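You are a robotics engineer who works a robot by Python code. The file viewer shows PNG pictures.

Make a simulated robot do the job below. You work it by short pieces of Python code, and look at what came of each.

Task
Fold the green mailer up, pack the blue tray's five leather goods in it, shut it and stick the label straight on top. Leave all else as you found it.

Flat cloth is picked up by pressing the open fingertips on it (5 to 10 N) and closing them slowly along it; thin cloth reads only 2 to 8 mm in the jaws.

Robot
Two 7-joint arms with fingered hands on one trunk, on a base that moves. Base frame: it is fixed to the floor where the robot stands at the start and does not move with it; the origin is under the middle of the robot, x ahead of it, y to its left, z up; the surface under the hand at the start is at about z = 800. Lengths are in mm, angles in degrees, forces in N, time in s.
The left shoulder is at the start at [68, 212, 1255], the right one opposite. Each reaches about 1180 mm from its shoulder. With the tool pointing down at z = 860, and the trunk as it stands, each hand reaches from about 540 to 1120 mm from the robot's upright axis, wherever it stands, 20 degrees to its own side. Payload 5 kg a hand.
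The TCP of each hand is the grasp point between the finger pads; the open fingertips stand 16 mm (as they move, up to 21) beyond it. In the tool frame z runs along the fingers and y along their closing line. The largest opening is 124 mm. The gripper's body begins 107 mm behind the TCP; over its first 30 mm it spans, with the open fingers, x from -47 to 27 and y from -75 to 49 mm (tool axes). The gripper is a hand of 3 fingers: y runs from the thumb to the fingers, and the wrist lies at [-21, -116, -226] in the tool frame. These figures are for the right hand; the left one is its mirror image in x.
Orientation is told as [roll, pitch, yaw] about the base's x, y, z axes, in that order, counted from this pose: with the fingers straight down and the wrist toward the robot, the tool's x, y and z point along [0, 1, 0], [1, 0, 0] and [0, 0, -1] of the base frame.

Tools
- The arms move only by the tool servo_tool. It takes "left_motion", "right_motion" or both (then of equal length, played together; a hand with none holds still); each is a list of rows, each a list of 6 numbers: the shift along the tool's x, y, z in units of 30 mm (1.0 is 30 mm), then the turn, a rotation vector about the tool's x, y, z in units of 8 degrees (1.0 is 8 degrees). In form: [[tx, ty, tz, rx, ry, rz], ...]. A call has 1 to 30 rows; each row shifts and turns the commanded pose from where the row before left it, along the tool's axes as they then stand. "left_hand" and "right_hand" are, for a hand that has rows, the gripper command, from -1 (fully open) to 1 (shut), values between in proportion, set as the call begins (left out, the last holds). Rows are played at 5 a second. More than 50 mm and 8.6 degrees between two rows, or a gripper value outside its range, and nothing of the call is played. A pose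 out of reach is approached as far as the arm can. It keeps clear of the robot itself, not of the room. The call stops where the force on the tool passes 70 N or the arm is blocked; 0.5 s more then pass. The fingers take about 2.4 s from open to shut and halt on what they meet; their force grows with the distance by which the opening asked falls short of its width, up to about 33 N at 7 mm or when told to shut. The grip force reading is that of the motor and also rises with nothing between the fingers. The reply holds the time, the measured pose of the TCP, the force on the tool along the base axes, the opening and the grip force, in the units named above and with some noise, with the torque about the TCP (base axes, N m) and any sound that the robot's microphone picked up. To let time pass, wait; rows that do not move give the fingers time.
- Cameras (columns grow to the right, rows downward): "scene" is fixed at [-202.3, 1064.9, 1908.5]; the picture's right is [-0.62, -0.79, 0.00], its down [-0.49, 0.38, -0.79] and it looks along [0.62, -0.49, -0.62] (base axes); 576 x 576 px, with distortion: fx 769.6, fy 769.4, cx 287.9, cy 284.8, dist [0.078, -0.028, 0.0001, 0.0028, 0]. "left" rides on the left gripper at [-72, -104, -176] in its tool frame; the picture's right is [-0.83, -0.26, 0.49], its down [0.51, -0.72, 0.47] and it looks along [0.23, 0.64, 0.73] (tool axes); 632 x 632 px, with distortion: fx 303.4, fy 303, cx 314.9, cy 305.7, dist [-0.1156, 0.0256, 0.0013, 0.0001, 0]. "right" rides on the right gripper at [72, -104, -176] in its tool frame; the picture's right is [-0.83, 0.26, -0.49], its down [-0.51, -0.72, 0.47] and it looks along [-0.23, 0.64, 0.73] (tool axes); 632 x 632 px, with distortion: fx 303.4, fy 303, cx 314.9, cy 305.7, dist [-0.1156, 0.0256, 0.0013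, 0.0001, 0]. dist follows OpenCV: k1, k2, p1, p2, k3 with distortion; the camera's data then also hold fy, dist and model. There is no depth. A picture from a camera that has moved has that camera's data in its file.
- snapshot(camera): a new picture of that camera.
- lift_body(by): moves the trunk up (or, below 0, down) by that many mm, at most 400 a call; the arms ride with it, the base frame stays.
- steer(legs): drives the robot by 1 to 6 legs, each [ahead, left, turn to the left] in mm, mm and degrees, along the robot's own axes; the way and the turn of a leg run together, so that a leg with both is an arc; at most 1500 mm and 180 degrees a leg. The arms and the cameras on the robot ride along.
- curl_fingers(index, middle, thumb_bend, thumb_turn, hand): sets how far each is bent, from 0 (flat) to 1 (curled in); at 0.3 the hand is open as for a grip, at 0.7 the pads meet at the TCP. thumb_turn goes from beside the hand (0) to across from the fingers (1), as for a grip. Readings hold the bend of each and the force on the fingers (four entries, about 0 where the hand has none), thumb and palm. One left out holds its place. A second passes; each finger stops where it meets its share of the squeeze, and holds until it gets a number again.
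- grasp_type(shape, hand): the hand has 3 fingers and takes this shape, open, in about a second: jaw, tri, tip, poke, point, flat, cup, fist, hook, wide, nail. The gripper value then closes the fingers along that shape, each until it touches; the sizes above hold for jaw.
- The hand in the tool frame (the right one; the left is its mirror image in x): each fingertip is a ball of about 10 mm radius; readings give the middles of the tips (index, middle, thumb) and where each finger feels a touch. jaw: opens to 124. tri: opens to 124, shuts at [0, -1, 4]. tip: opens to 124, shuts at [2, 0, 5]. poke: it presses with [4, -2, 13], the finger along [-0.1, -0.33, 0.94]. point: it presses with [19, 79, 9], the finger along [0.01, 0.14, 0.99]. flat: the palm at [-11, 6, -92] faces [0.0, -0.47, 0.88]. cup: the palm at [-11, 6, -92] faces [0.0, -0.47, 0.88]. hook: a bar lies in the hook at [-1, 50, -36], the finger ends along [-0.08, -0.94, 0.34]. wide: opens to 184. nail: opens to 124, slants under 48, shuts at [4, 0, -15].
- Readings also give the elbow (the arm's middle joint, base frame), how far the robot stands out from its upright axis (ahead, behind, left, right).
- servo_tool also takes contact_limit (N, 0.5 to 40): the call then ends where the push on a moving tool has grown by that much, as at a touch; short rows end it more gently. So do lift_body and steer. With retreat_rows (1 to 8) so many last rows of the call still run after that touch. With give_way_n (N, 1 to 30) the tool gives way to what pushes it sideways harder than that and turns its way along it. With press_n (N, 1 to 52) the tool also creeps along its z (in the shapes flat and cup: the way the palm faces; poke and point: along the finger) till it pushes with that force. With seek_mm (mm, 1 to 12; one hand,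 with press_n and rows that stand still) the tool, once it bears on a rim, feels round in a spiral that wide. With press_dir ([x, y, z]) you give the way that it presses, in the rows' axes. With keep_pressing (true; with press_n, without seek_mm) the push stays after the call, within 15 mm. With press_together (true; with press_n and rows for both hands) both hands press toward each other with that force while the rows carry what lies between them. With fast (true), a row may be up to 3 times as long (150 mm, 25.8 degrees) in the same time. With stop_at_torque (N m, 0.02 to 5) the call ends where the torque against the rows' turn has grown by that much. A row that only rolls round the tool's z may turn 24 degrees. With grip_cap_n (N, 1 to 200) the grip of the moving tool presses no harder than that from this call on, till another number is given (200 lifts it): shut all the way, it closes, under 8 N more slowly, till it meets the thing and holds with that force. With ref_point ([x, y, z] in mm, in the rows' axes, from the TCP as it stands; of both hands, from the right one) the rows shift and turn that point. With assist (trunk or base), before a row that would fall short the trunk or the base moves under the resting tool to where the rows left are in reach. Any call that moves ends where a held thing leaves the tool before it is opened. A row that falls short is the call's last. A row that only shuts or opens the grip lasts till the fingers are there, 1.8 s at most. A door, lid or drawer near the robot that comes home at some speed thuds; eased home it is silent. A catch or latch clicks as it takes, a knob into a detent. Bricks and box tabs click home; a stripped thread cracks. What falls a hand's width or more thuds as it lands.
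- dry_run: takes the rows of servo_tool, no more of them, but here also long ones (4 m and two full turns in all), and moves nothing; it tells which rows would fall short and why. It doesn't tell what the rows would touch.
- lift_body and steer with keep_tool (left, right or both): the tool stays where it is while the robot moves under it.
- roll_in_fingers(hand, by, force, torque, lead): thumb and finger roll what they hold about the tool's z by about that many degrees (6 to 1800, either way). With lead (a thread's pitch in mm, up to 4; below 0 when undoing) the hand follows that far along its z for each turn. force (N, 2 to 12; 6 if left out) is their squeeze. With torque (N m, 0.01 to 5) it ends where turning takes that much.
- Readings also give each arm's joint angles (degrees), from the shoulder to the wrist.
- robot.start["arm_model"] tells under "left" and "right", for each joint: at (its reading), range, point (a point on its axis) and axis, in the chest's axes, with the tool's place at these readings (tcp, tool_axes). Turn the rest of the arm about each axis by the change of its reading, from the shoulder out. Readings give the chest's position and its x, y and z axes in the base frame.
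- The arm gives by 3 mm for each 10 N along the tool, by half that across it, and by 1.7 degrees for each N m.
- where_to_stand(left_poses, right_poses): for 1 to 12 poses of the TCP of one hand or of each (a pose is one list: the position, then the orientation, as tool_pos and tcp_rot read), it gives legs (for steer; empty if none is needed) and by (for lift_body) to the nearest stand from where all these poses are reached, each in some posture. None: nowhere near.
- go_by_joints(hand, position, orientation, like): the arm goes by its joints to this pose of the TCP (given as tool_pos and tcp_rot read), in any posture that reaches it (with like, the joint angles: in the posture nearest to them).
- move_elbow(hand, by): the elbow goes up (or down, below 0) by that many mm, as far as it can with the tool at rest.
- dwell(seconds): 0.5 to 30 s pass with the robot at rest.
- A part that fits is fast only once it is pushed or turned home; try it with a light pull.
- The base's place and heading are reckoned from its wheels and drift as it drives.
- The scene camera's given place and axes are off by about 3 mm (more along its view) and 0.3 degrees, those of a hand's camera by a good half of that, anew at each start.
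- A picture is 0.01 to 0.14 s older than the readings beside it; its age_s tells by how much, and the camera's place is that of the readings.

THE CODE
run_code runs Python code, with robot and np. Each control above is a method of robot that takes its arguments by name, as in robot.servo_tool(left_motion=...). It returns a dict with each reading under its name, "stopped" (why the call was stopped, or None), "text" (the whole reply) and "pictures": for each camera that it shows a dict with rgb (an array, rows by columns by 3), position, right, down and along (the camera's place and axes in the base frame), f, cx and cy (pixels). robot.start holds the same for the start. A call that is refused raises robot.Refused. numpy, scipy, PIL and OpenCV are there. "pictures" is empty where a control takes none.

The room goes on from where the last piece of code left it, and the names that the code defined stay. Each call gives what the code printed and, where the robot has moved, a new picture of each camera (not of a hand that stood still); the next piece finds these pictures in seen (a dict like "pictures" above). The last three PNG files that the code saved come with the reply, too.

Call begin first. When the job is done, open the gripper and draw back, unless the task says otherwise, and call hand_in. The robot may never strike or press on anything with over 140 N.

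Request:
begin()

```text
The code runs in /workdir/runs/start0.
time_s: 0.0
left_tool_pos: [515.6, 519.9, 1009.2]
left_tcp_rot: [0.1, 0.0, 0.0]
left_ft_force: [0.5, -0.4, 0.4]
left_moment: [0.02, -0.01, -0.02]
left_finger_gap: 123.9
left_finger_force: 0.1
left_shape: jaw
left_bend: [0.3, 0.3, 0.3, 0.97]
left_finger forces: [0.0, 0.1, 0.0, 0.1, 0.0, 0.1]
left_fingertips: [[-8.9, 71.3, 4.0], [16.5, 70.9, 5.2], [0.3, -71.4, 1.1]]
left_joint angles: [17.6, 49.5, 35.6, 128.2, 58.3, -94.2, 10.0]
left_elbow: [57.8, 589.5, 959.3]
right_tool_pos: [660.8, -60.5, 952.0]
right_tcp_rot: [0.1, 0.0, 0.0]
right_ft_force: [0.0, 0.1, -0.1]
right_moment: [0.0, -0.01, 0.0]
right_finger_gap: 123.7
right_finger_force: 0.0
right_shape: jaw
right_bend: [0.3, 0.3, 0.3, 0.97]
right_finger forces: [0.0, 0.0, 0.0, 0.1, 0.0, 0.1]
right_fingertips: [[8.8, 70.7, 4.0], [-16.4, 71.3, 5.0], [0.4, -71.6, 2.0]]
right_joint angles: [55.5, 12.9, -27.3, 123.4, 8.5, -110.6, 32.1]
right_elbow: [325.1, -305.1, 861.7]
trunk travel left (down, up): [-448.0, 115.0]
robot x, y, heading: [-1.8, 0.4, 0.1]
stands out: [756.0, 260.0, 676.0, 384.0]
chest position: [50.7, -0.2, 1263.9]
chest axes: [[0.8999, 0.0, -0.4362], [0.0, 1.0, 0.0], [0.4362, 0.0, 0.8999]]
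at 0 s; pictures: scene, right, left
```

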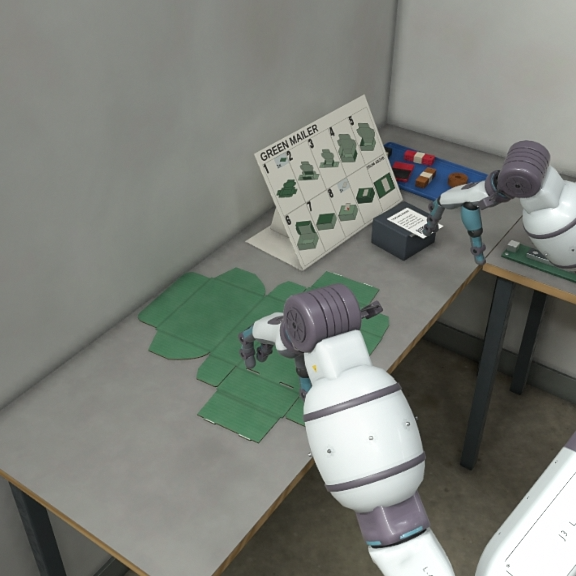

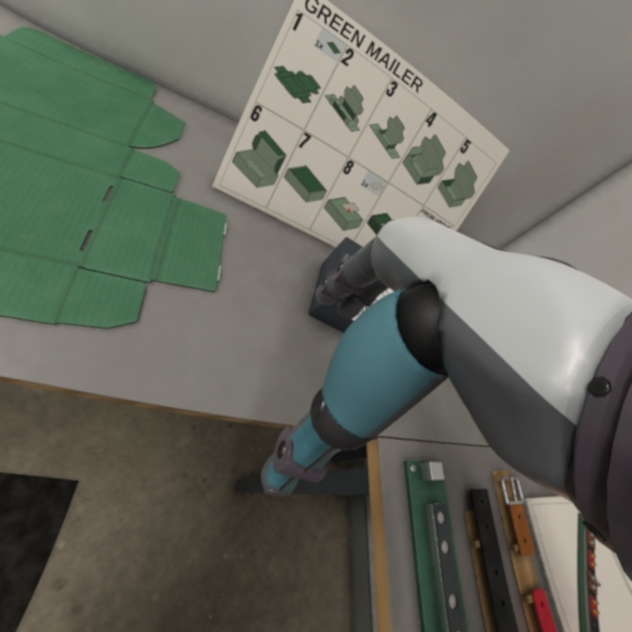

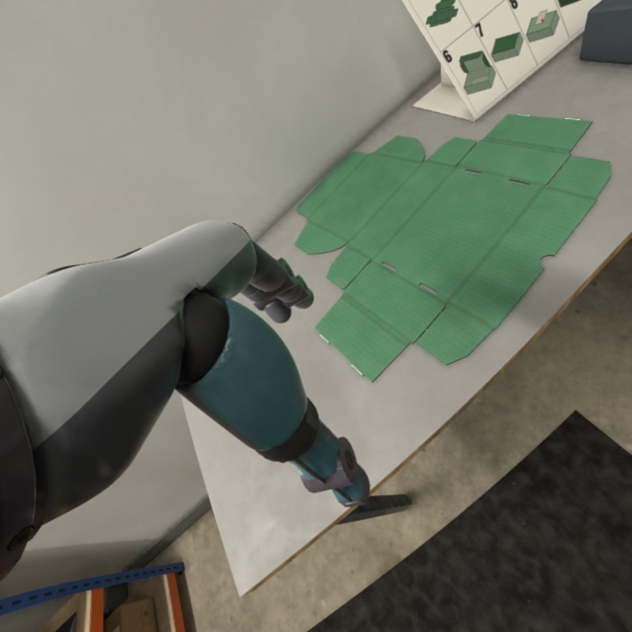

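```python
import numpy as np, cv2, json
from PIL import Image
print(robot.start.keys())
for k,v in robot.start['pictures'].items():
    print(k,{kk:(vv if kk!='rgb' else vv.shape) for kk,vv in v.items()})
print(robot.start['arm_model'])
def crop(img,x0,y0,x1,y1,s,name):
    im=Image.fromarray(img[y0:y1,x0:x1]).resize((int((x1-x0)*s),int((y1-y0)*s)),Image.LANCZOS); im.save(name)
P=robot.start['pictures']
crop(P['scene']['rgb'],240,80,500,280,4,'a.png')
crop(P['right']['rgb'],200,0,520,260,3.5,'b.png')
crop(P['left']['rgb'],280,80,632,400,3,'c.png')
import time
```

```text
dict_keys(['stopped', 'text', 'time_s', 'left_tool_pos', 'left_tcp_rot', 'left_ft_force', 'left_moment', 'left_finger_gap', 'left_finger_force', 'left_shape', 'left_bend', 'left_finger forces', 'left_fingertips', 'left_joint angles', 'left_elbow', 'right_tool_pos', 'right_tcp_rot', 'right_ft_force', 'right_moment', 'right_finger_gap', 'right_finger_force', 'right_shape', 'right_bend', 'right_finger forces', 'right_fingertips', 'right_joint angles', 'right_elbow', 'trunk travel left (down, up)', 'robot x, y, heading', 'stands out', 'chest position', 'chest axes', 'pictures', 'arm_model'])
scene {'position': array([-202.3, 1064.9, 1908.5]), 'right': array([-0.6169, -0.7871,  0.    ]), 'down': array([-0.4855,  0.3806, -0.787 ]), 'along': array([ 0.6194, -0.4855, -0.6169]), 'f': 769.6, 'cx': 287.9, 'cy': 284.8, 'fy': 769.4, 'dist': array([ 0.078 , -0.028 ,  0.0001,  0.0028,  0.    ]), 'model': 'radial', 'age_s': 0.102, 'rgb': (576, 576, 3)}
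right {'position': array([ 556.1,   12.9, 1128.7]), 'right': array([ 0.262 , -0.8304,  0.4918]), 'down': array([-0.7213, -0.5071, -0.4718]), 'along': array([ 0.6411, -0.2311, -0.7318]), 'f': 303.4, 'cx': 314.9, 'cy': 305.7, 'fy': 303.0, 'dist': array([-1.156e-01,  2.560e-02,  1.300e-03,  1.000e-04,  0.000e+00]), 'model': 'radial', 'age_s': 0.037, 'rgb': (632, 632, 3)}
left {'position': array([ 409.9,  448.1, 1184.4]), 'right': array([-0.2613, -0.8304, -0.4922]), 'down': array([-0.7221,  0.5065, -0.4713]), 'along': array([ 0.6406,  0.2322, -0.7319]), 'f': 303.4, 'cx': 314.9, 'cy': 305.7, 'fy': 303.0, 'dist': array([-1.156e-01,  2.560e-02,  1.300e-03,  1.000e-04,  0.000e+00]), 'model': 'radial', 'age_s': 0.03, 'rgb': (632, 632, 3)}
{'left': {'at': [17.64, 49.46, 35.55, 128.2, 58.28, -94.24, 10.0], 'range': [[-66.0, 170.0], [-23.0, 147.0], [-147.0, 147.0], [2.0, 144.0], [-164.0, 164.0], [-115.0, 115.0], [-172.0, 172.0]], 'point': [[20.0, 127.9, 0.0], [20.0, 211.7, 0.0], [48.3, 320.8, -88.9], [137.3, 588.9, -272.3], [211.1, 594.3, -146.7], [325.8, 542.3, 125.9], [374.8, 542.3, 100.8]], 'axis': [[0.0, -1.0, 0.0], [0.953, 0.0, 0.3031], [-0.197, -0.76, 0.6193], [0.7415, -0.5288, -0.413], [-0.3822, 0.1731, -0.9077], [-0.0792, -0.9848, -0.1544], [-0.8899, 0.0, 0.4562]], 'slides': [False, False, False, False, False, False, False], 'tcp': [528.4, 520.9, -26.5], 'tool_axes': [[0.0, 1.0, 0.0], [0.8999, 0.0, 0.4362], [0.4362, 0.0, -0.8999]]}, 'right': {'at': [55.45, 12.93, -27.34, 123.43, 8.47, -110.62, 32.07], 'range': [[-66.0, 170.0], [-23.0, 147.0], [-147.0, 147.0], [2.0, 144.0], [-164.0, 164.0], [-115.0, 115.0], [-172.0, 172.0]], 'point': [[20.0, -128.0, 0.0], [20.0, -211.7, 0.0], [135.2, -243.8, -79.3], [425.2, -302.7, -240.3], [467.8, -230.3, -121.1], [482.4, -81.1, 139.1], [531.4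, -81.1, 114.0]], 'axis': [[0.0, -1.0, 0.0], [-0.5671, 0.0, -0.8236], [0.8028, -0.2238, -0.5527], [0.0968, -0.8657, 0.491], [0.0488, 0.4969, 0.8664], [0.2421, -0.8475, 0.4724], [0.8897, -0.0002, -0.4565]], 'slides': [False, False, False, False, False, False, False], 'tcp': [684.9, -59.8, -13.4], 'tool_axes': [[0.0003, 1.0, 0.0001], [0.9, -0.0003, 0.4358], [0.4358, -0.0001, -0.9]]}}
at 0 s; pictures: a.png, b.png, c.png
```

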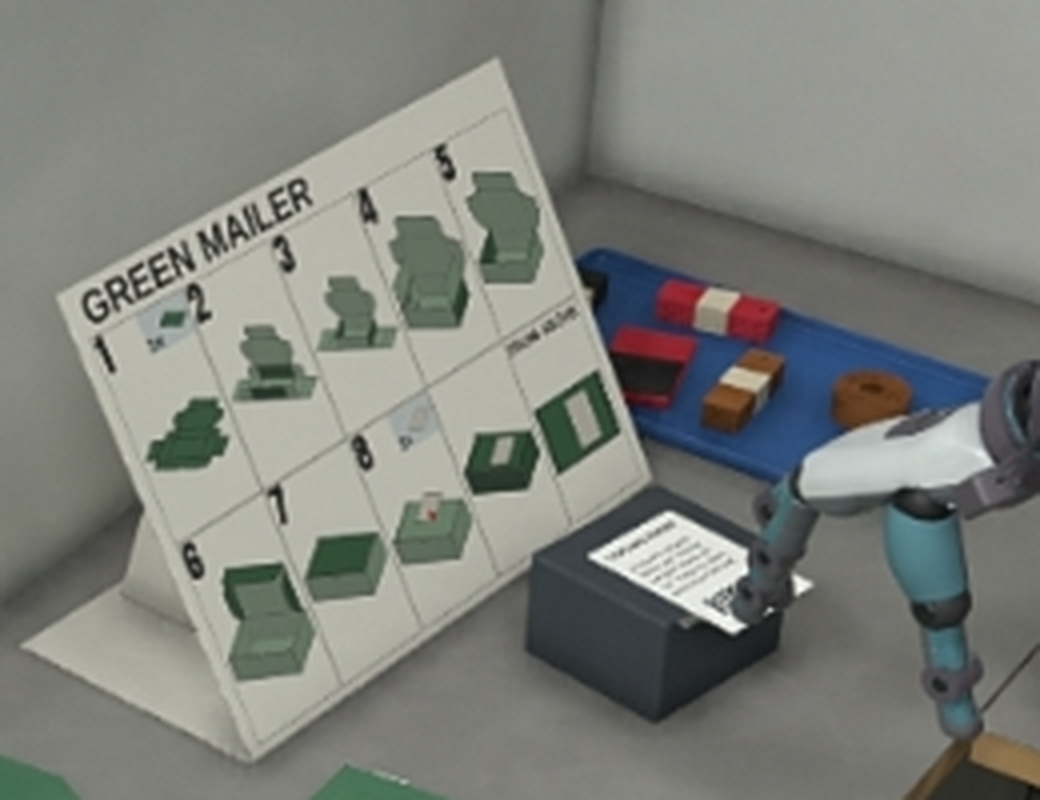

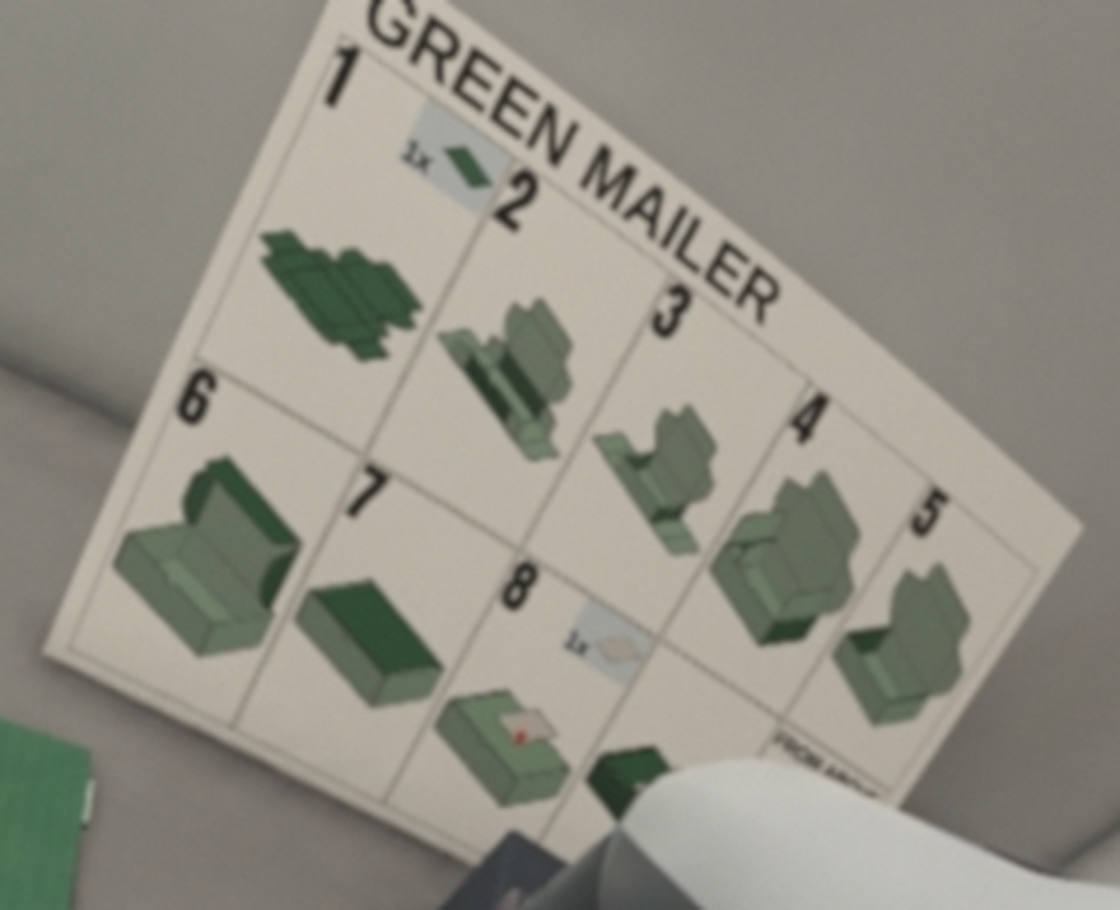

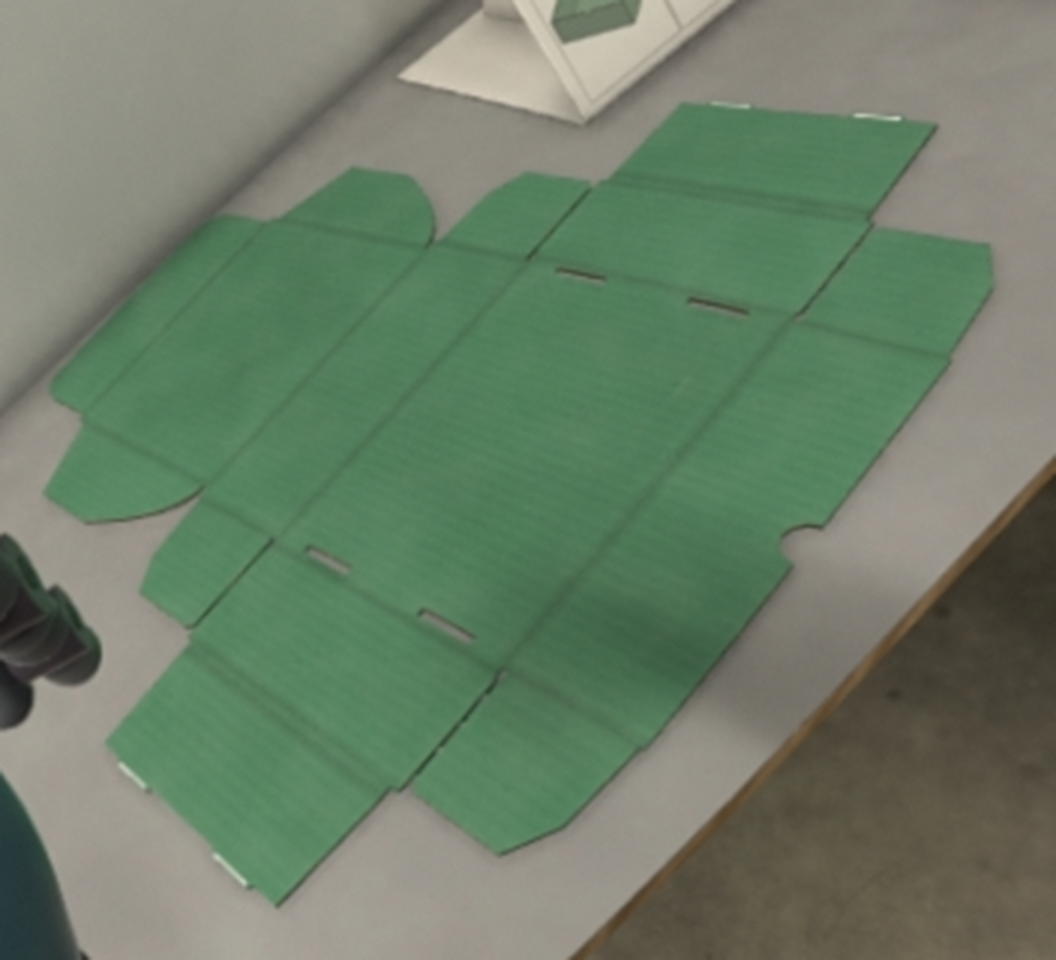

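```python
src = r'''
import numpy as np, cv2, json, time
from PIL import Image, ImageDraw
from scipy.spatial.transform import Rotation as Rot, Slerp
R0=np.array([[0,1,0],[1,0,0],[0,0,-1]],float).T
def rpy2R(r): return Rot.from_euler('xyz',r,degrees=True).as_matrix()@R0
def R2rpy(R): return Rot.from_matrix(R@R0.T).as_euler('xyz',degrees=True)
def A(*a): return np.array(a if len(a)>1 else a[0],float)
def unit(v): v=np.array(v,float); return v/np.linalg.norm(v)
def camR(c):
    M=np.array([c['right'],c['down'],c['along']],float)
    u,s,vt=np.linalg.svd(M); return u@vt
def Kof(c): return np.array([[c['f'],0,c['cx']],[0,c.get('fy',c['f']),c['cy']],[0,0,1.]])
def proj(c,X):
    X=np.array(X,float); sh=X.shape[:-1]; Xc=(X.reshape(-1,3)-c['position'])@camR(c).T
    z=Xc[:,2]; x=Xc[:,0]/z; y=Xc[:,1]/z; r2=x*x+y*y; k1,k2,p1,p2,k3=c['dist']
    d=1+k1*r2+k2*r2*r2+k3*r2**3
    xd=x*d+2*p1*x*y+p2*(r2+2*x*x); yd=y*d+p1*(r2+2*y*y)+2*p2*x*y
    uv=np.stack([c['f']*xd+c['cx'],c.get('fy',c['f'])*yd+c['cy']],-1)
    uv[(z<=1)|(r2>4.5)]=-1000
    return uv.reshape(sh+(2,))
def ray(c,uv):
    k1,k2,p1,p2,k3=c['dist']
    xd=(uv[0]-c['cx'])/c['f']; yd=(uv[1]-c['cy'])/c.get('fy',c['f']); x,y=xd,yd
    for i in range(60):
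        r2=x*x+y*y; d=1+k1*r2+k2*r2*r2+k3*r2**3
        x=(xd-2*p1*x*y-p2*(r2+2*x*x))/d; y=(yd-p1*(r2+2*y*y)-2*p2*x*y)/d
    return unit(camR(c).T@np.array([x,y,1.]))
def onz(c,uv,z):
    d=ray(c,uv); return c['position']+d*(z-c['position'][2])/d[2]
def onplane(c,uv,p,n):
    d=ray(c,uv); return c['position']+d*np.dot(np.array(p)-c['position'],n)/np.dot(d,n)
def tri(*obs):
    Am=np.zeros((3,3)); b=np.zeros(3)
    for c,uv in obs:
        d=ray(c,uv); M=np.eye(3)-np.outer(d,d); Am+=M; b+=M@c['position']
    X=np.linalg.solve(Am,b)
    return X,[round(float(np.linalg.norm(np.cross(X-c['position'],ray(c,uv)))),1) for c,uv in obs]
def crop(img,x0,y0,x1,y1,s,name,grid=0):
    if isinstance(img,dict): img=img['rgb']
    im=Image.fromarray(img[y0:y1,x0:x1]).resize((int((x1-x0)*s),int((y1-y0)*s)),Image.LANCZOS)
    if grid:
        d=ImageDraw.Draw(im)
        for x in range((x0//grid+1)*grid,x1,grid):
            d.line([((x-x0+.5)*s,0),((x-x0+.5)*s,8)],fill=(255,255,0)); d.text(((x-x0)*s,10),str(x),fill=(255,255,0))
        for y in range((y0//grid+1)*grid,y1,grid):
            d.line([(0,(y-y0+.5)*s),(8,(y-y0+.5)*s)],fill=(255,255,0)); d.text((10,(y-y0)*s),str(y),fill=(255,255,0))
    im.save(name)
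def topview(c,xr,yr,z,s,name=None,grid=50,marks=None):
    # picture: up = +x, left = +y
    xs=xr[1]-np.arange(int((xr[1]-xr[0])*s))/s; ys=yr[1]-np.arange(int((yr[1]-yr[0])*s))/s
    X,Y=np.meshgrid(xs,ys,indexing='ij'); uv=proj(c,np.stack([X,Y,np.full_like(X,z)],-1)).astype(np.float32)
    out=cv2.remap(c['rgb'],uv[...,0],uv[...,1],cv2.INTER_CUBIC)
    if name:
        im=Image.fromarray(out); d=ImageDraw.Draw(im)
        if grid:
            gx=np.arange(np.ceil(xr[0]/grid)*grid,xr[1],grid); gy=np.arange(np.ceil(yr[0]/grid)*grid,yr[1],grid)
            for x in gx:
                d.text((2,(xr[1]-x)*s-5),str(int(x)),fill=(255,255,0))
                for y in gy:
                    u,v=(yr[1]-y)*s,(xr[1]-x)*s; d.line([(u-3,v),(u+3,v)],fill=(255,255,0)); d.line([(u,v-3),(u,v+3)],fill=(255,255,0))
            for y in gy: d.text(((yr[1]-y)*s-8,2),str(int(y)),fill=(255,255,0))
        for m in (marks or []):
            pts=[((yr[1]-p[1])*s,(xr[1]-p[0])*s) for p in m]
            d.line(pts,fill=(255,0,0))
        im.save(name)
    return out
'''
open('h1.py','w').write(src); exec(src)
topview(P['left'],(450,1150),(0,750),802,1.5,'a.png')
topview(P['scene'],(400,1200),(-700,900),802,0.8,'b.png',100)
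topview(P['right'],(450,1150),(-300,450),802,1.5,'c.png')
```

```text
at 0 s; pictures: a.png, b.png, c.png
```

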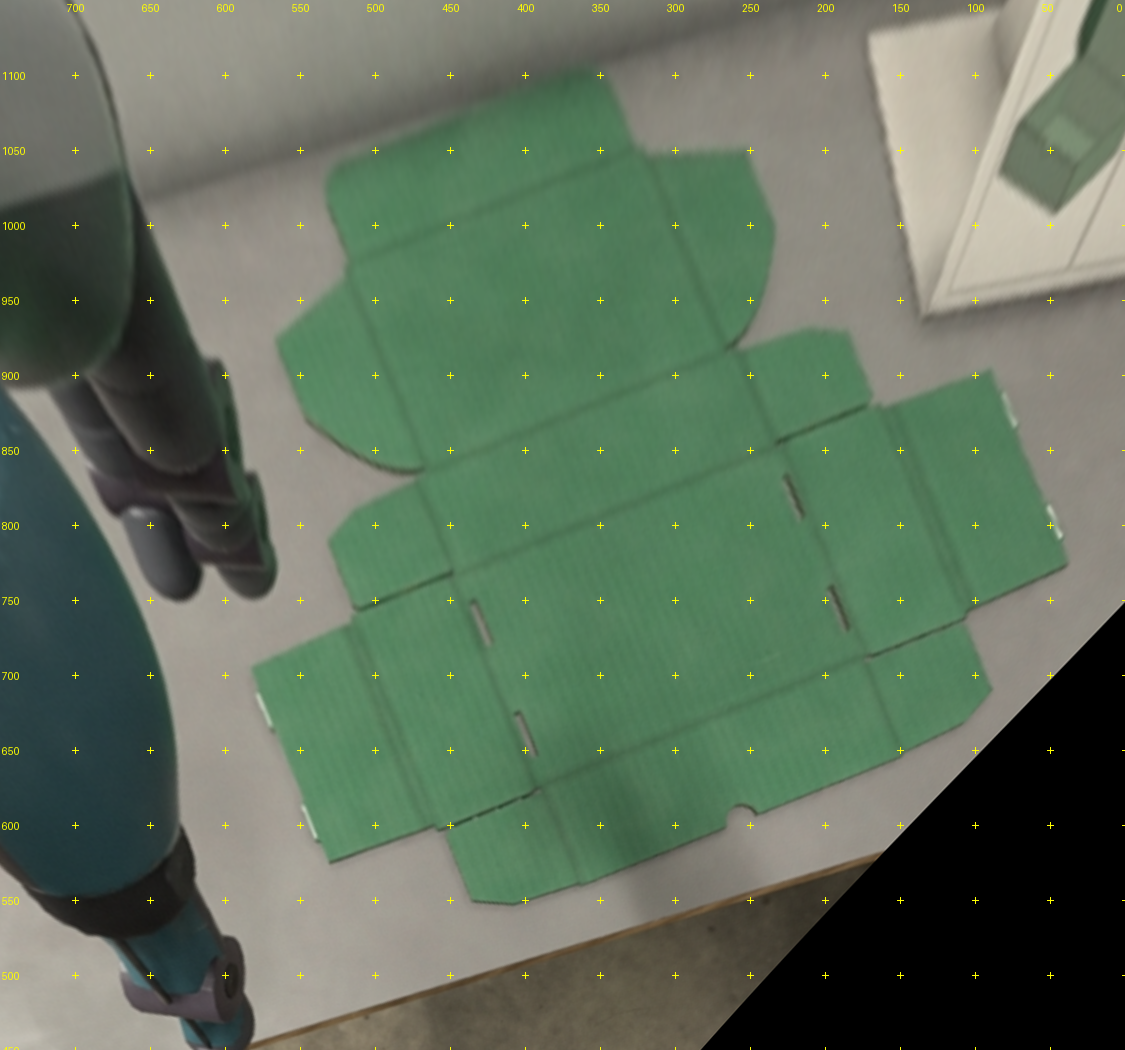

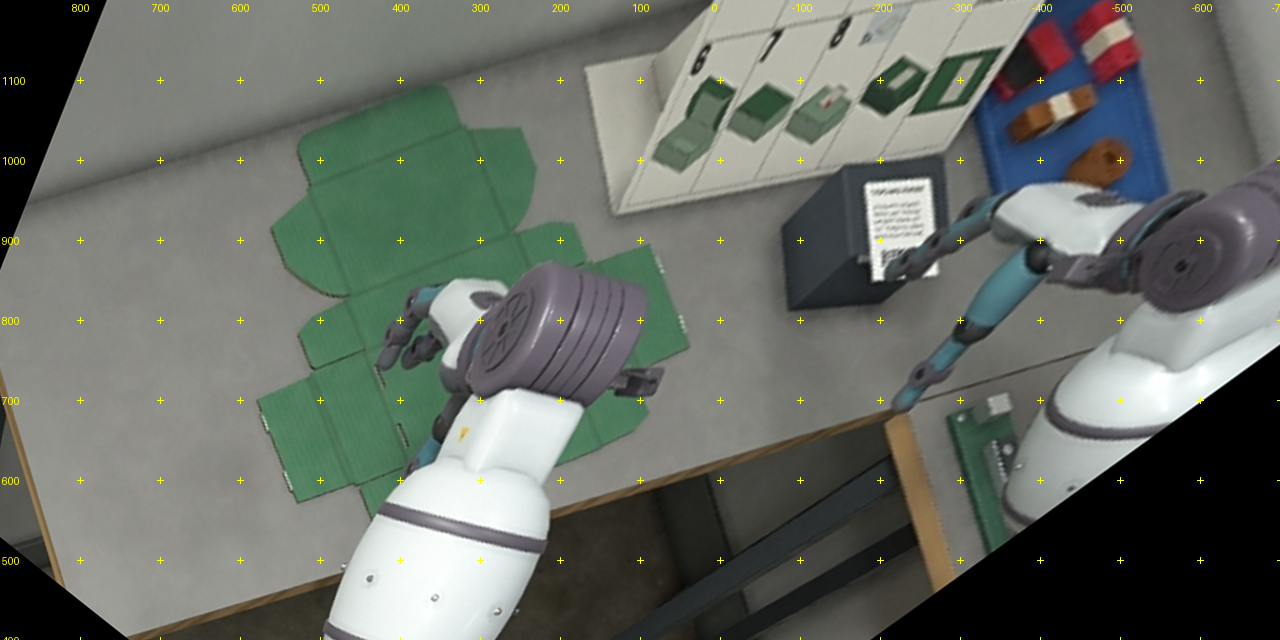

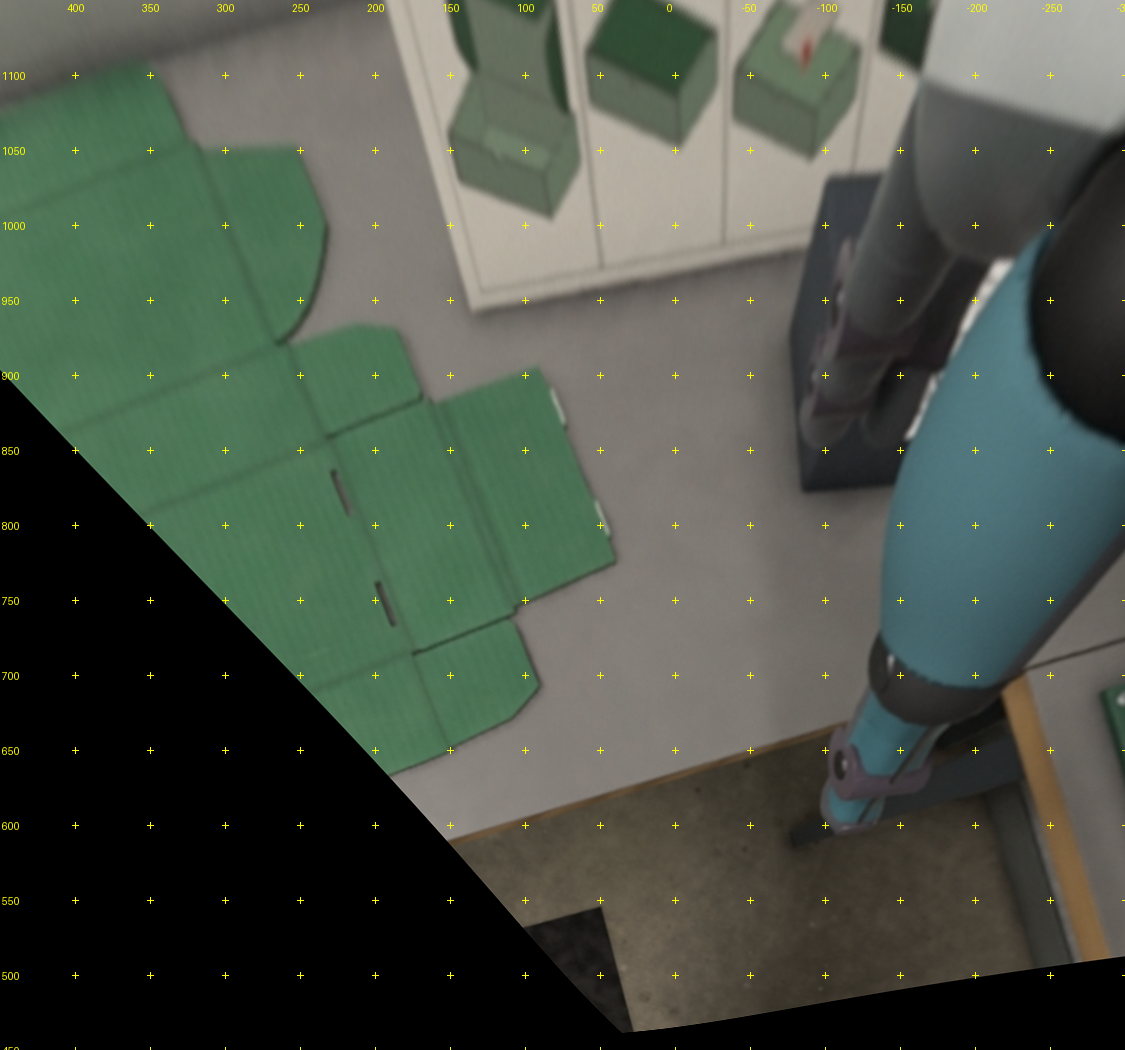

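```python
src = r'''
S={'last':robot.start}
LOG=[]
def upd(r):
    S['last']=r; return r
def pose(h,r=None):
    r=r or S['last']; return np.array(r[h+'_tool_pos'],float), rpy2R(r[h+'_tcp_rot'])
def rows_between(p0,Ra,p1,Rb,n):
    rv=Rot.from_matrix(Ra.T@Rb).as_rotvec(); rows=[]; R=Ra.copy(); dp=(np.array(p1,float)-p0)/n
    for i in range(n):
        rows.append(list(R.T@dp/30)+list(np.degrees(rv/n)/8)); R=R@Rot.from_rotvec(rv/n).as_matrix()
    return rows
def nrows(p0,Ra,p1,Rb,step,astep):
    a=np.degrees(np.linalg.norm(Rot.from_matrix(Ra.T@Rb).as_rotvec()))
    return max(1,int(np.ceil(np.linalg.norm(np.array(p1)-p0)/step-1e-6)),int(np.ceil(a/astep-1e-6)))
def path_rows(h,wps,step=30,astep=6,start=None):
    p,R=start or pose(h); rows=[]
    for p1,R1 in wps:
        p1=p if p1 is None else np.array(p1,float); R1=R if R1 is None else R1
        rows+=rows_between(p,R,p1,R1,nrows(p,R,p1,R1,step,astep)); p,R=p1,R1
    return rows
def brief(r,hs=('left','right')):
    if isinstance(hs,str): hs=(hs,)
    for h in hs:
        print(h,'pos',r[h+'_tool_pos'],'rot',r[h+'_tcp_rot'],'F',r[h+'_ft_force'],'gap',r[h+'_finger_gap'],'gf',r[h+'_finger_force'],'ff',r[h+'_finger forces'])
    if r['stopped']: print('  STOPPED:',r['stopped'])
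    for l in r['text'].split('\n'):
        if any(w in l.lower() for w in ('sound','short','click','thud','heard','microphone')) and (not r['stopped'] or r['stopped'] not in l): print('  NOTE:',l)
def play(h,rows,grip=None,quiet=False,**kw):
    r=None
    for i in range(0,len(rows),30):
        a={h+'_motion':[[float(x) for x in w] for w in rows[i:i+30]]}
        if grip is not None: a[h+'_hand']=grip
        r=upd(robot.servo_tool(**a,**kw))
        if r['stopped']: break
    if not quiet: brief(r,h)
    return r
def move(h,p=None,R=None,step=30,astep=6,grip=None,**kw):
    return play(h,path_rows(h,[(p,R)],step,astep),grip,**kw)
def path(h,wps,step=30,astep=6,grip=None,**kw):
    return play(h,path_rows(h,wps,step,astep),grip,**kw)
def dry(h,wps,step=100,astep=20,start=None):
    rows=path_rows(h,wps,step,astep,start); r=robot.dry_run(**{h+'_motion':[[float(x) for x in w] for w in rows]}); print(len(rows),'rows:',r['text']); return r
def snap(c):
    r=robot.snapshot(camera=c); return r['pictures'][c]
CAMP={'right':A(72,-104,-176),'left':A(-72,-104,-176)}
def camT(h):
    c=robot.start['pictures'][h]; p,R=pose(h,robot.start); return camR(c)@R   # rows: right, down, along in tool axes
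def cam_at(h,p,R):
    c=dict(robot.start['pictures'][h]); M=camT(h)@R.T
    c['position']=p+R@CAMP[h]; c['right'],c['down'],c['along']=M; return c
'''
open('h2.py','w').write(src); exec(src)
# card corners
print(tri((P['scene'],(302,270.5)),(P['right'],(213,186.5))))
print(tri((P['scene'],(364.5,94.5)),(P['right'],(509.5,150))))
print(onz(P['scene'],(403,200),800), onz(P['scene'],(302,270.5),800))
for rp in ([0,-20,0],[0,-30,0],[-10,-30,10]):
    R=rpy2R(rp); p=A(830,-200,1060); c=cam_at('right',p,R); print(rp,c['position'].round(),c['along'].round(2),proj(c,A([[940,125,800],[990,-290,800],[1100,-270,1050],[1050,145,1050]])).round())
```

```text
(array([935.07785439, 132.39063687, 804.19301527]), [4.1, 4.1])
(array([1143.4324923 , -238.8777044 , 1067.94683039]), [0.1, 0.1])
[1011.51614161 -281.94611541  800.        ] [933.5451229  131.79980011 800.        ]
[0, -20, 0] [ 672. -128. 1190.] [ 0.85 -0.23 -0.47] [[  4. 308.]
 [281. 419.]
 [363. 271.]
 [ 86. 108.]]
[0, -30, 0] [ 652. -128. 1160.] [ 0.92 -0.23 -0.31] [[-32. 337.]
 [268. 451.]
 [345. 295.]
 [ 76. 138.]]
[-10, -30, 10] [ 644. -130. 1147.] [ 0.94 -0.2  -0.27] [[-25. 286.]
 [248. 455.]
 [350. 311.]
 [120. 116.]]
at 0 s; pictures: none, as the robot has not moved
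```

```python
r=move('right',A(700,-100,1060),None)
r=upd(robot.grasp_type(shape='fist',hand='right'))
r=move('right',A(890,-200,1020),rpy2R([0,-22,0]))
print(r['text'])
c=r['pictures']['right']; crop(c,0,0,500,500,2.4,'a.png')
```

```text
right pos [699.4, -98.3, 1060.7] rot [0.0, 0.1, 0.0] F [0.0, 0.4, 0.4] gap 123.5 gf 0.1 ff [0.0, 0.0, 0.0, 0.0, 0.0, 0.1]
right pos [890.7, -199.5, 1021.4] rot [-0.1, -22.0, 0.1] F [0.1, -0.2, -0.3] gap 0.0 gf 0.1 ff [0.0, 0.0, 0.0, 0.0, 0.1, 0.1]
time_s: 5.2
left_tool_pos: [515.9, 519.9, 1009.0]
left_tcp_rot: [0.1, 0.0, 0.0]
left_ft_force: [0.1, 0.2, 0.4]
left_moment: [0.03, 0.0, 0.02]
left_finger_gap: 123.9
left_finger_force: 0.1
left_shape: jaw
left_bend: [0.3, 0.3, 0.3, 0.97]
left_finger forces: [0.0, 0.1, 0.1, 0.0, 0.0, 0.0]
left_fingertips: [[-8.9, 71.3, 4.0], [16.5, 70.9, 5.2], [0.3, -71.4, 1.1]]
left_joint angles: [17.7, 49.5, 35.6, 128.2, 58.3, -94.3, 10.0]
left_elbow: [55.1, 593.3, 956.3]
right_tool_pos: [890.7, -199.5, 1021.4]
right_tcp_rot: [-0.1, -22.0, 0.1]
right_ft_force: [0.1, -0.2, -0.3]
right_moment: [0.0, 0.01, -0.01]
right_finger_gap: 0.0
right_finger_force: 0.1
right_shape: fist
right_bend: [0.99, 1.0, 0.84, 0.83]
right_finger forces: [0.0, 0.0, 0.0, 0.0, 0.1, 0.1]
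right_fingertips: [[8.0, -6.1, -69.1], [-14.0, -8.6, -69.5], [26.8, 19.4, -23.1]]
right_joint angles: [67.8, 28.2, -26.8, 102.2, 16.4, -74.0, 30.4]
right_elbow: [375.3, -422.8, 955.3]
right joints allow a turn about the tool's z of: [130.0, -210.0]
trunk travel left (down, up): [-448.0, 115.0]
robot x, y, heading: [-1.8, 0.4, 0.1]
stands out: [916.0, 260.0, 676.0, 516.0]
chest position: [51.0, -0.4, 1263.3]
chest axes: [[0.8993, 0.0, -0.4373], [0.0, 1.0, 0.0], [0.4373, 0.0, 0.8993]]
Traceback (most recent call last):
  File "code4", line 6, in <module>
    c=r['pictures']['right']; crop(c,0,0,500,500,2.4,'a.png')
      ~~~~~~~~~~~~~^^^^^^^^^
KeyError: 'right'
at 5 s; pictures: scene, right
```

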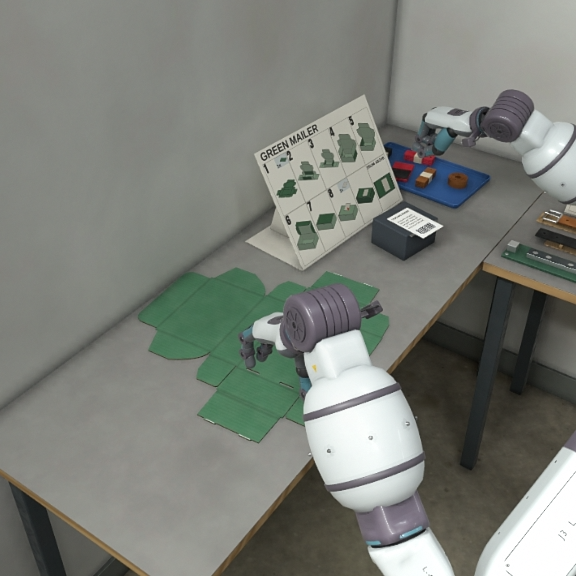

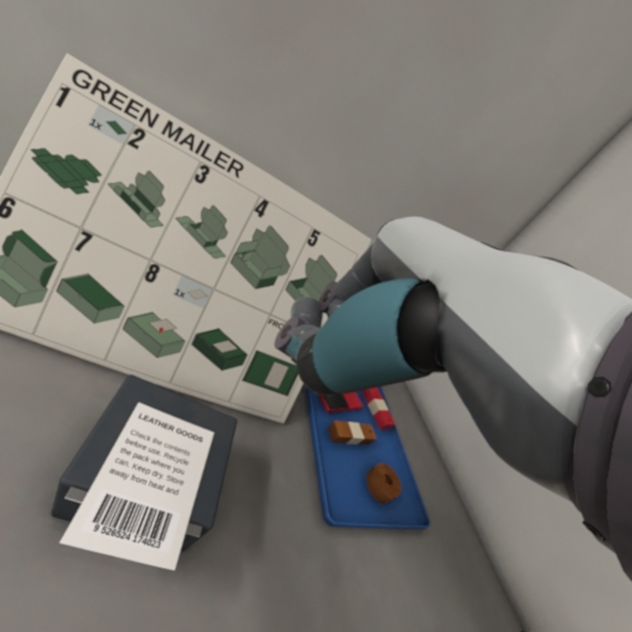

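```python
def planeview(c,o,ex,ey,w,h,s,name=None):
    U,V=np.meshgrid(np.arange(int(w*s))/s,np.arange(int(h*s))/s)
    X=o+U[...,None]*ex+V[...,None]*ey; uv=proj(c,X).astype(np.float32)
    out=cv2.remap(c['rgb'],uv[...,0],uv[...,1],cv2.INTER_CUBIC)
    if name: Image.fromarray(out).save(name)
    return out
def snapavg(cam,n=4):
    cs=[snap(cam) for i in range(n)]; c=dict(cs[-1])
    c['rgb']=np.clip(np.mean([k['rgb'].astype(float) for k in cs],0)+.5,0,255).astype(np.uint8)
    for k in ('position','right','down','along'): c[k]=np.mean([q[k] for q in cs],0)
    return c
c1=snapavg('right')
TL,_=tri((P['scene'],(254,154)),(c1,(67.5,53))); BR,_2=tri((P['scene'],(403,200)),(c1,(285,422))); print(TL,_,BR,_2)
BL=A(936,132,802); ex=unit(BR-BL); ey=unit(BL-TL); print(ex,ey,ex@ey,np.linalg.norm(BR-BL),np.linalg.norm(BL-TL))
r=move('right',A(930,-130,1040),rpy2R([0,-15,0]))
c2=snapavg('right'); planeview(c2,TL,ex,ey,425,310,3,'a.png')
planeview(c1,TL,ex,ey,425,310,3,'b.png')
```

```text
[1079.66587974  158.60166982 1062.6577975 ] [3.7, 3.7] [1016.307243   -281.11231508  802.85296854] [5.6, 5.6]
[ 0.19082313 -0.98162234  0.00202679] [-0.4807864  -0.08902407 -0.8723068 ] -0.006125135203319348 420.84648709542256 298.81435914955813
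right pos [930.1, -130.9, 1038.7] rot [-0.2, -14.9, 0.2] F [-0.5, 0.2, -0.7] gap 0.0 gf 0.1 ff [0.0, 0.0, 0.1, 0.0, 0.0, 0.0]
at 6 s; pictures: scene, right, a.png, b.png
```

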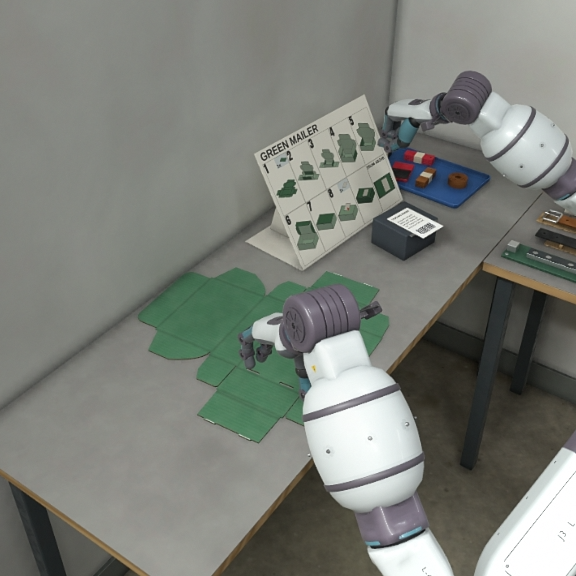

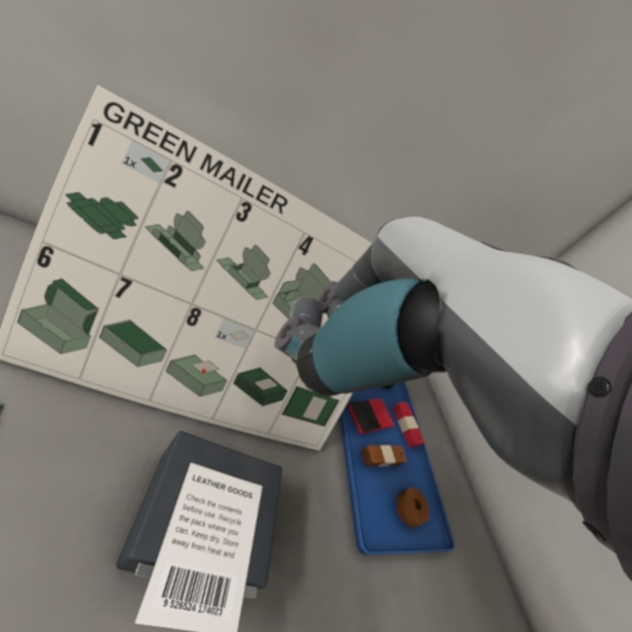

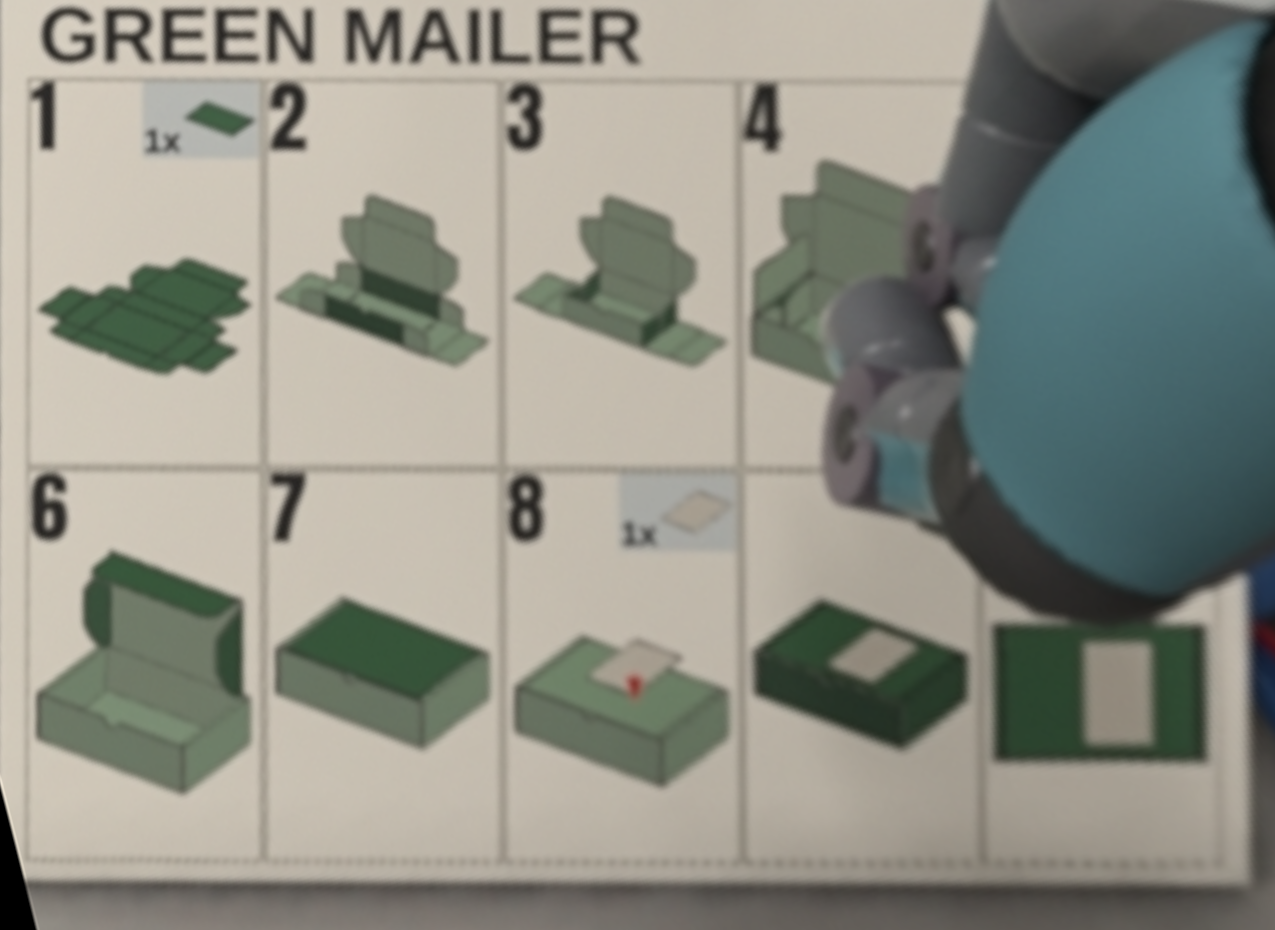

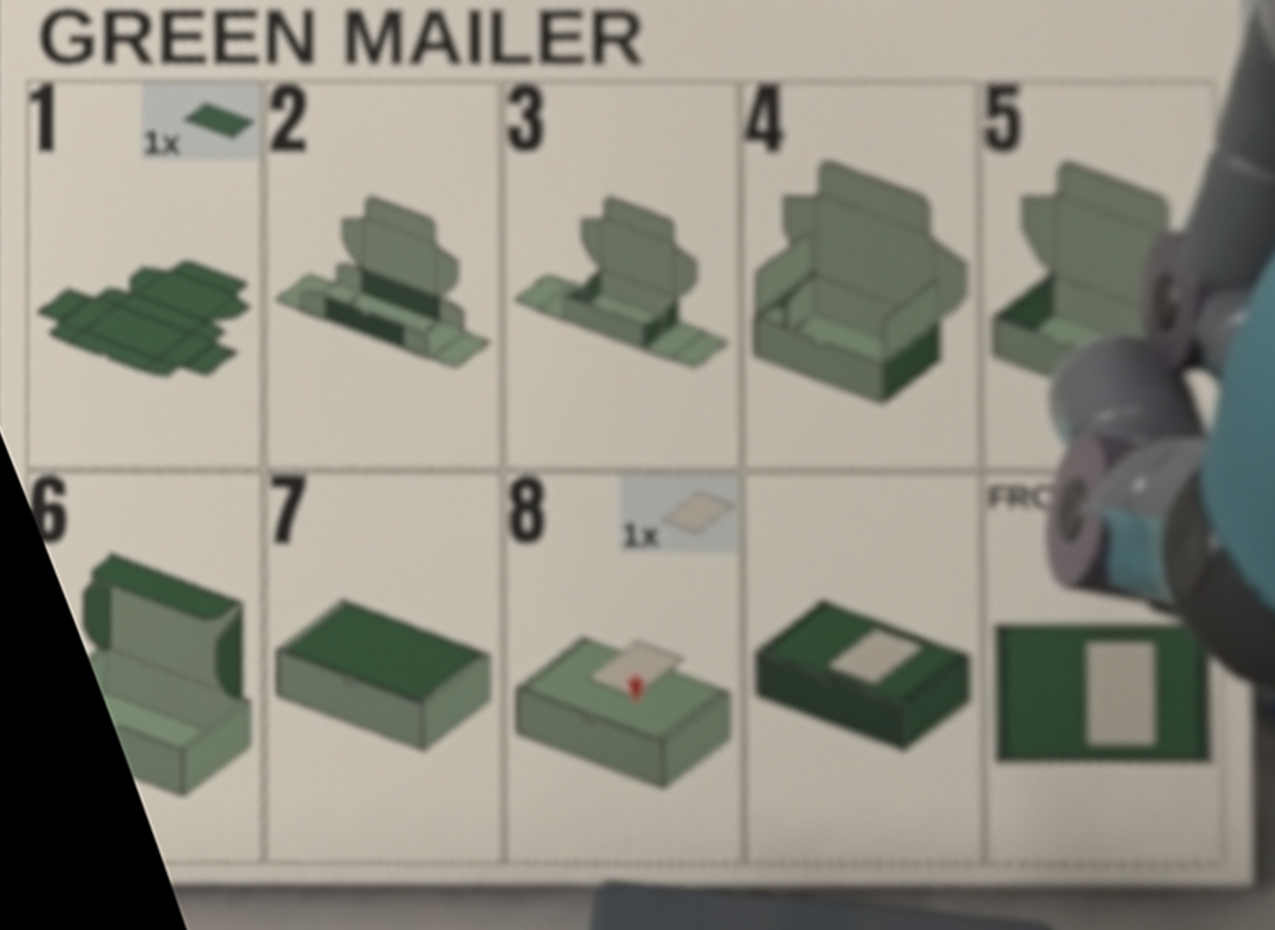

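```python
print('corner',onz(P['scene'],(388,123),800), 'right wall',onz(P['scene'],(490,151),800), 'back wall', onz(P['scene'],(0,412),800),onz(P['scene'],(240,233),800))
print('table front', onz(P['scene'],(214,574),800), onz(P['scene'],(483,266),800), 'left', onz(P['scene'],(0,468),800), 'side table', onz(P['scene'],(575,297),800))
r=move('right',A(900,-330,1080),rpy2R([0,0,-25]))
print(r['right_elbow'],r['stands out'])
c3=snapavg('right'); topview(c3,(850,1350),(-700,-100),820,2,'a.png')
```

```text
corner [1369.43197339 -569.40170702  800.        ] right wall [1047.79315641 -676.01752417  800.        ] back wall [940.39721777 869.65080287 800.        ] [1154.96894595  156.5320968   800.        ]
table front [404.17539691 737.32864612 800.        ] [ 680.18493034 -219.89771668  800.        ] left [811.51655784 920.35117107 800.        ] side table [ 475.38004221 -290.38915254  800.        ]
right pos [899.2, -330.0, 1077.5] rot [0.4, 0.0, -25.3] F [0.1, 0.1, 0.1] gap 0.0 gf 0.0 ff [0.0, 0.0, 0.0, 0.0, 0.1, 0.0]
[444.2, -418.7, 1046.1] [953.0, 260.0, 676.0, 508.0]
at 8 s; pictures: scene, right, a.png
```

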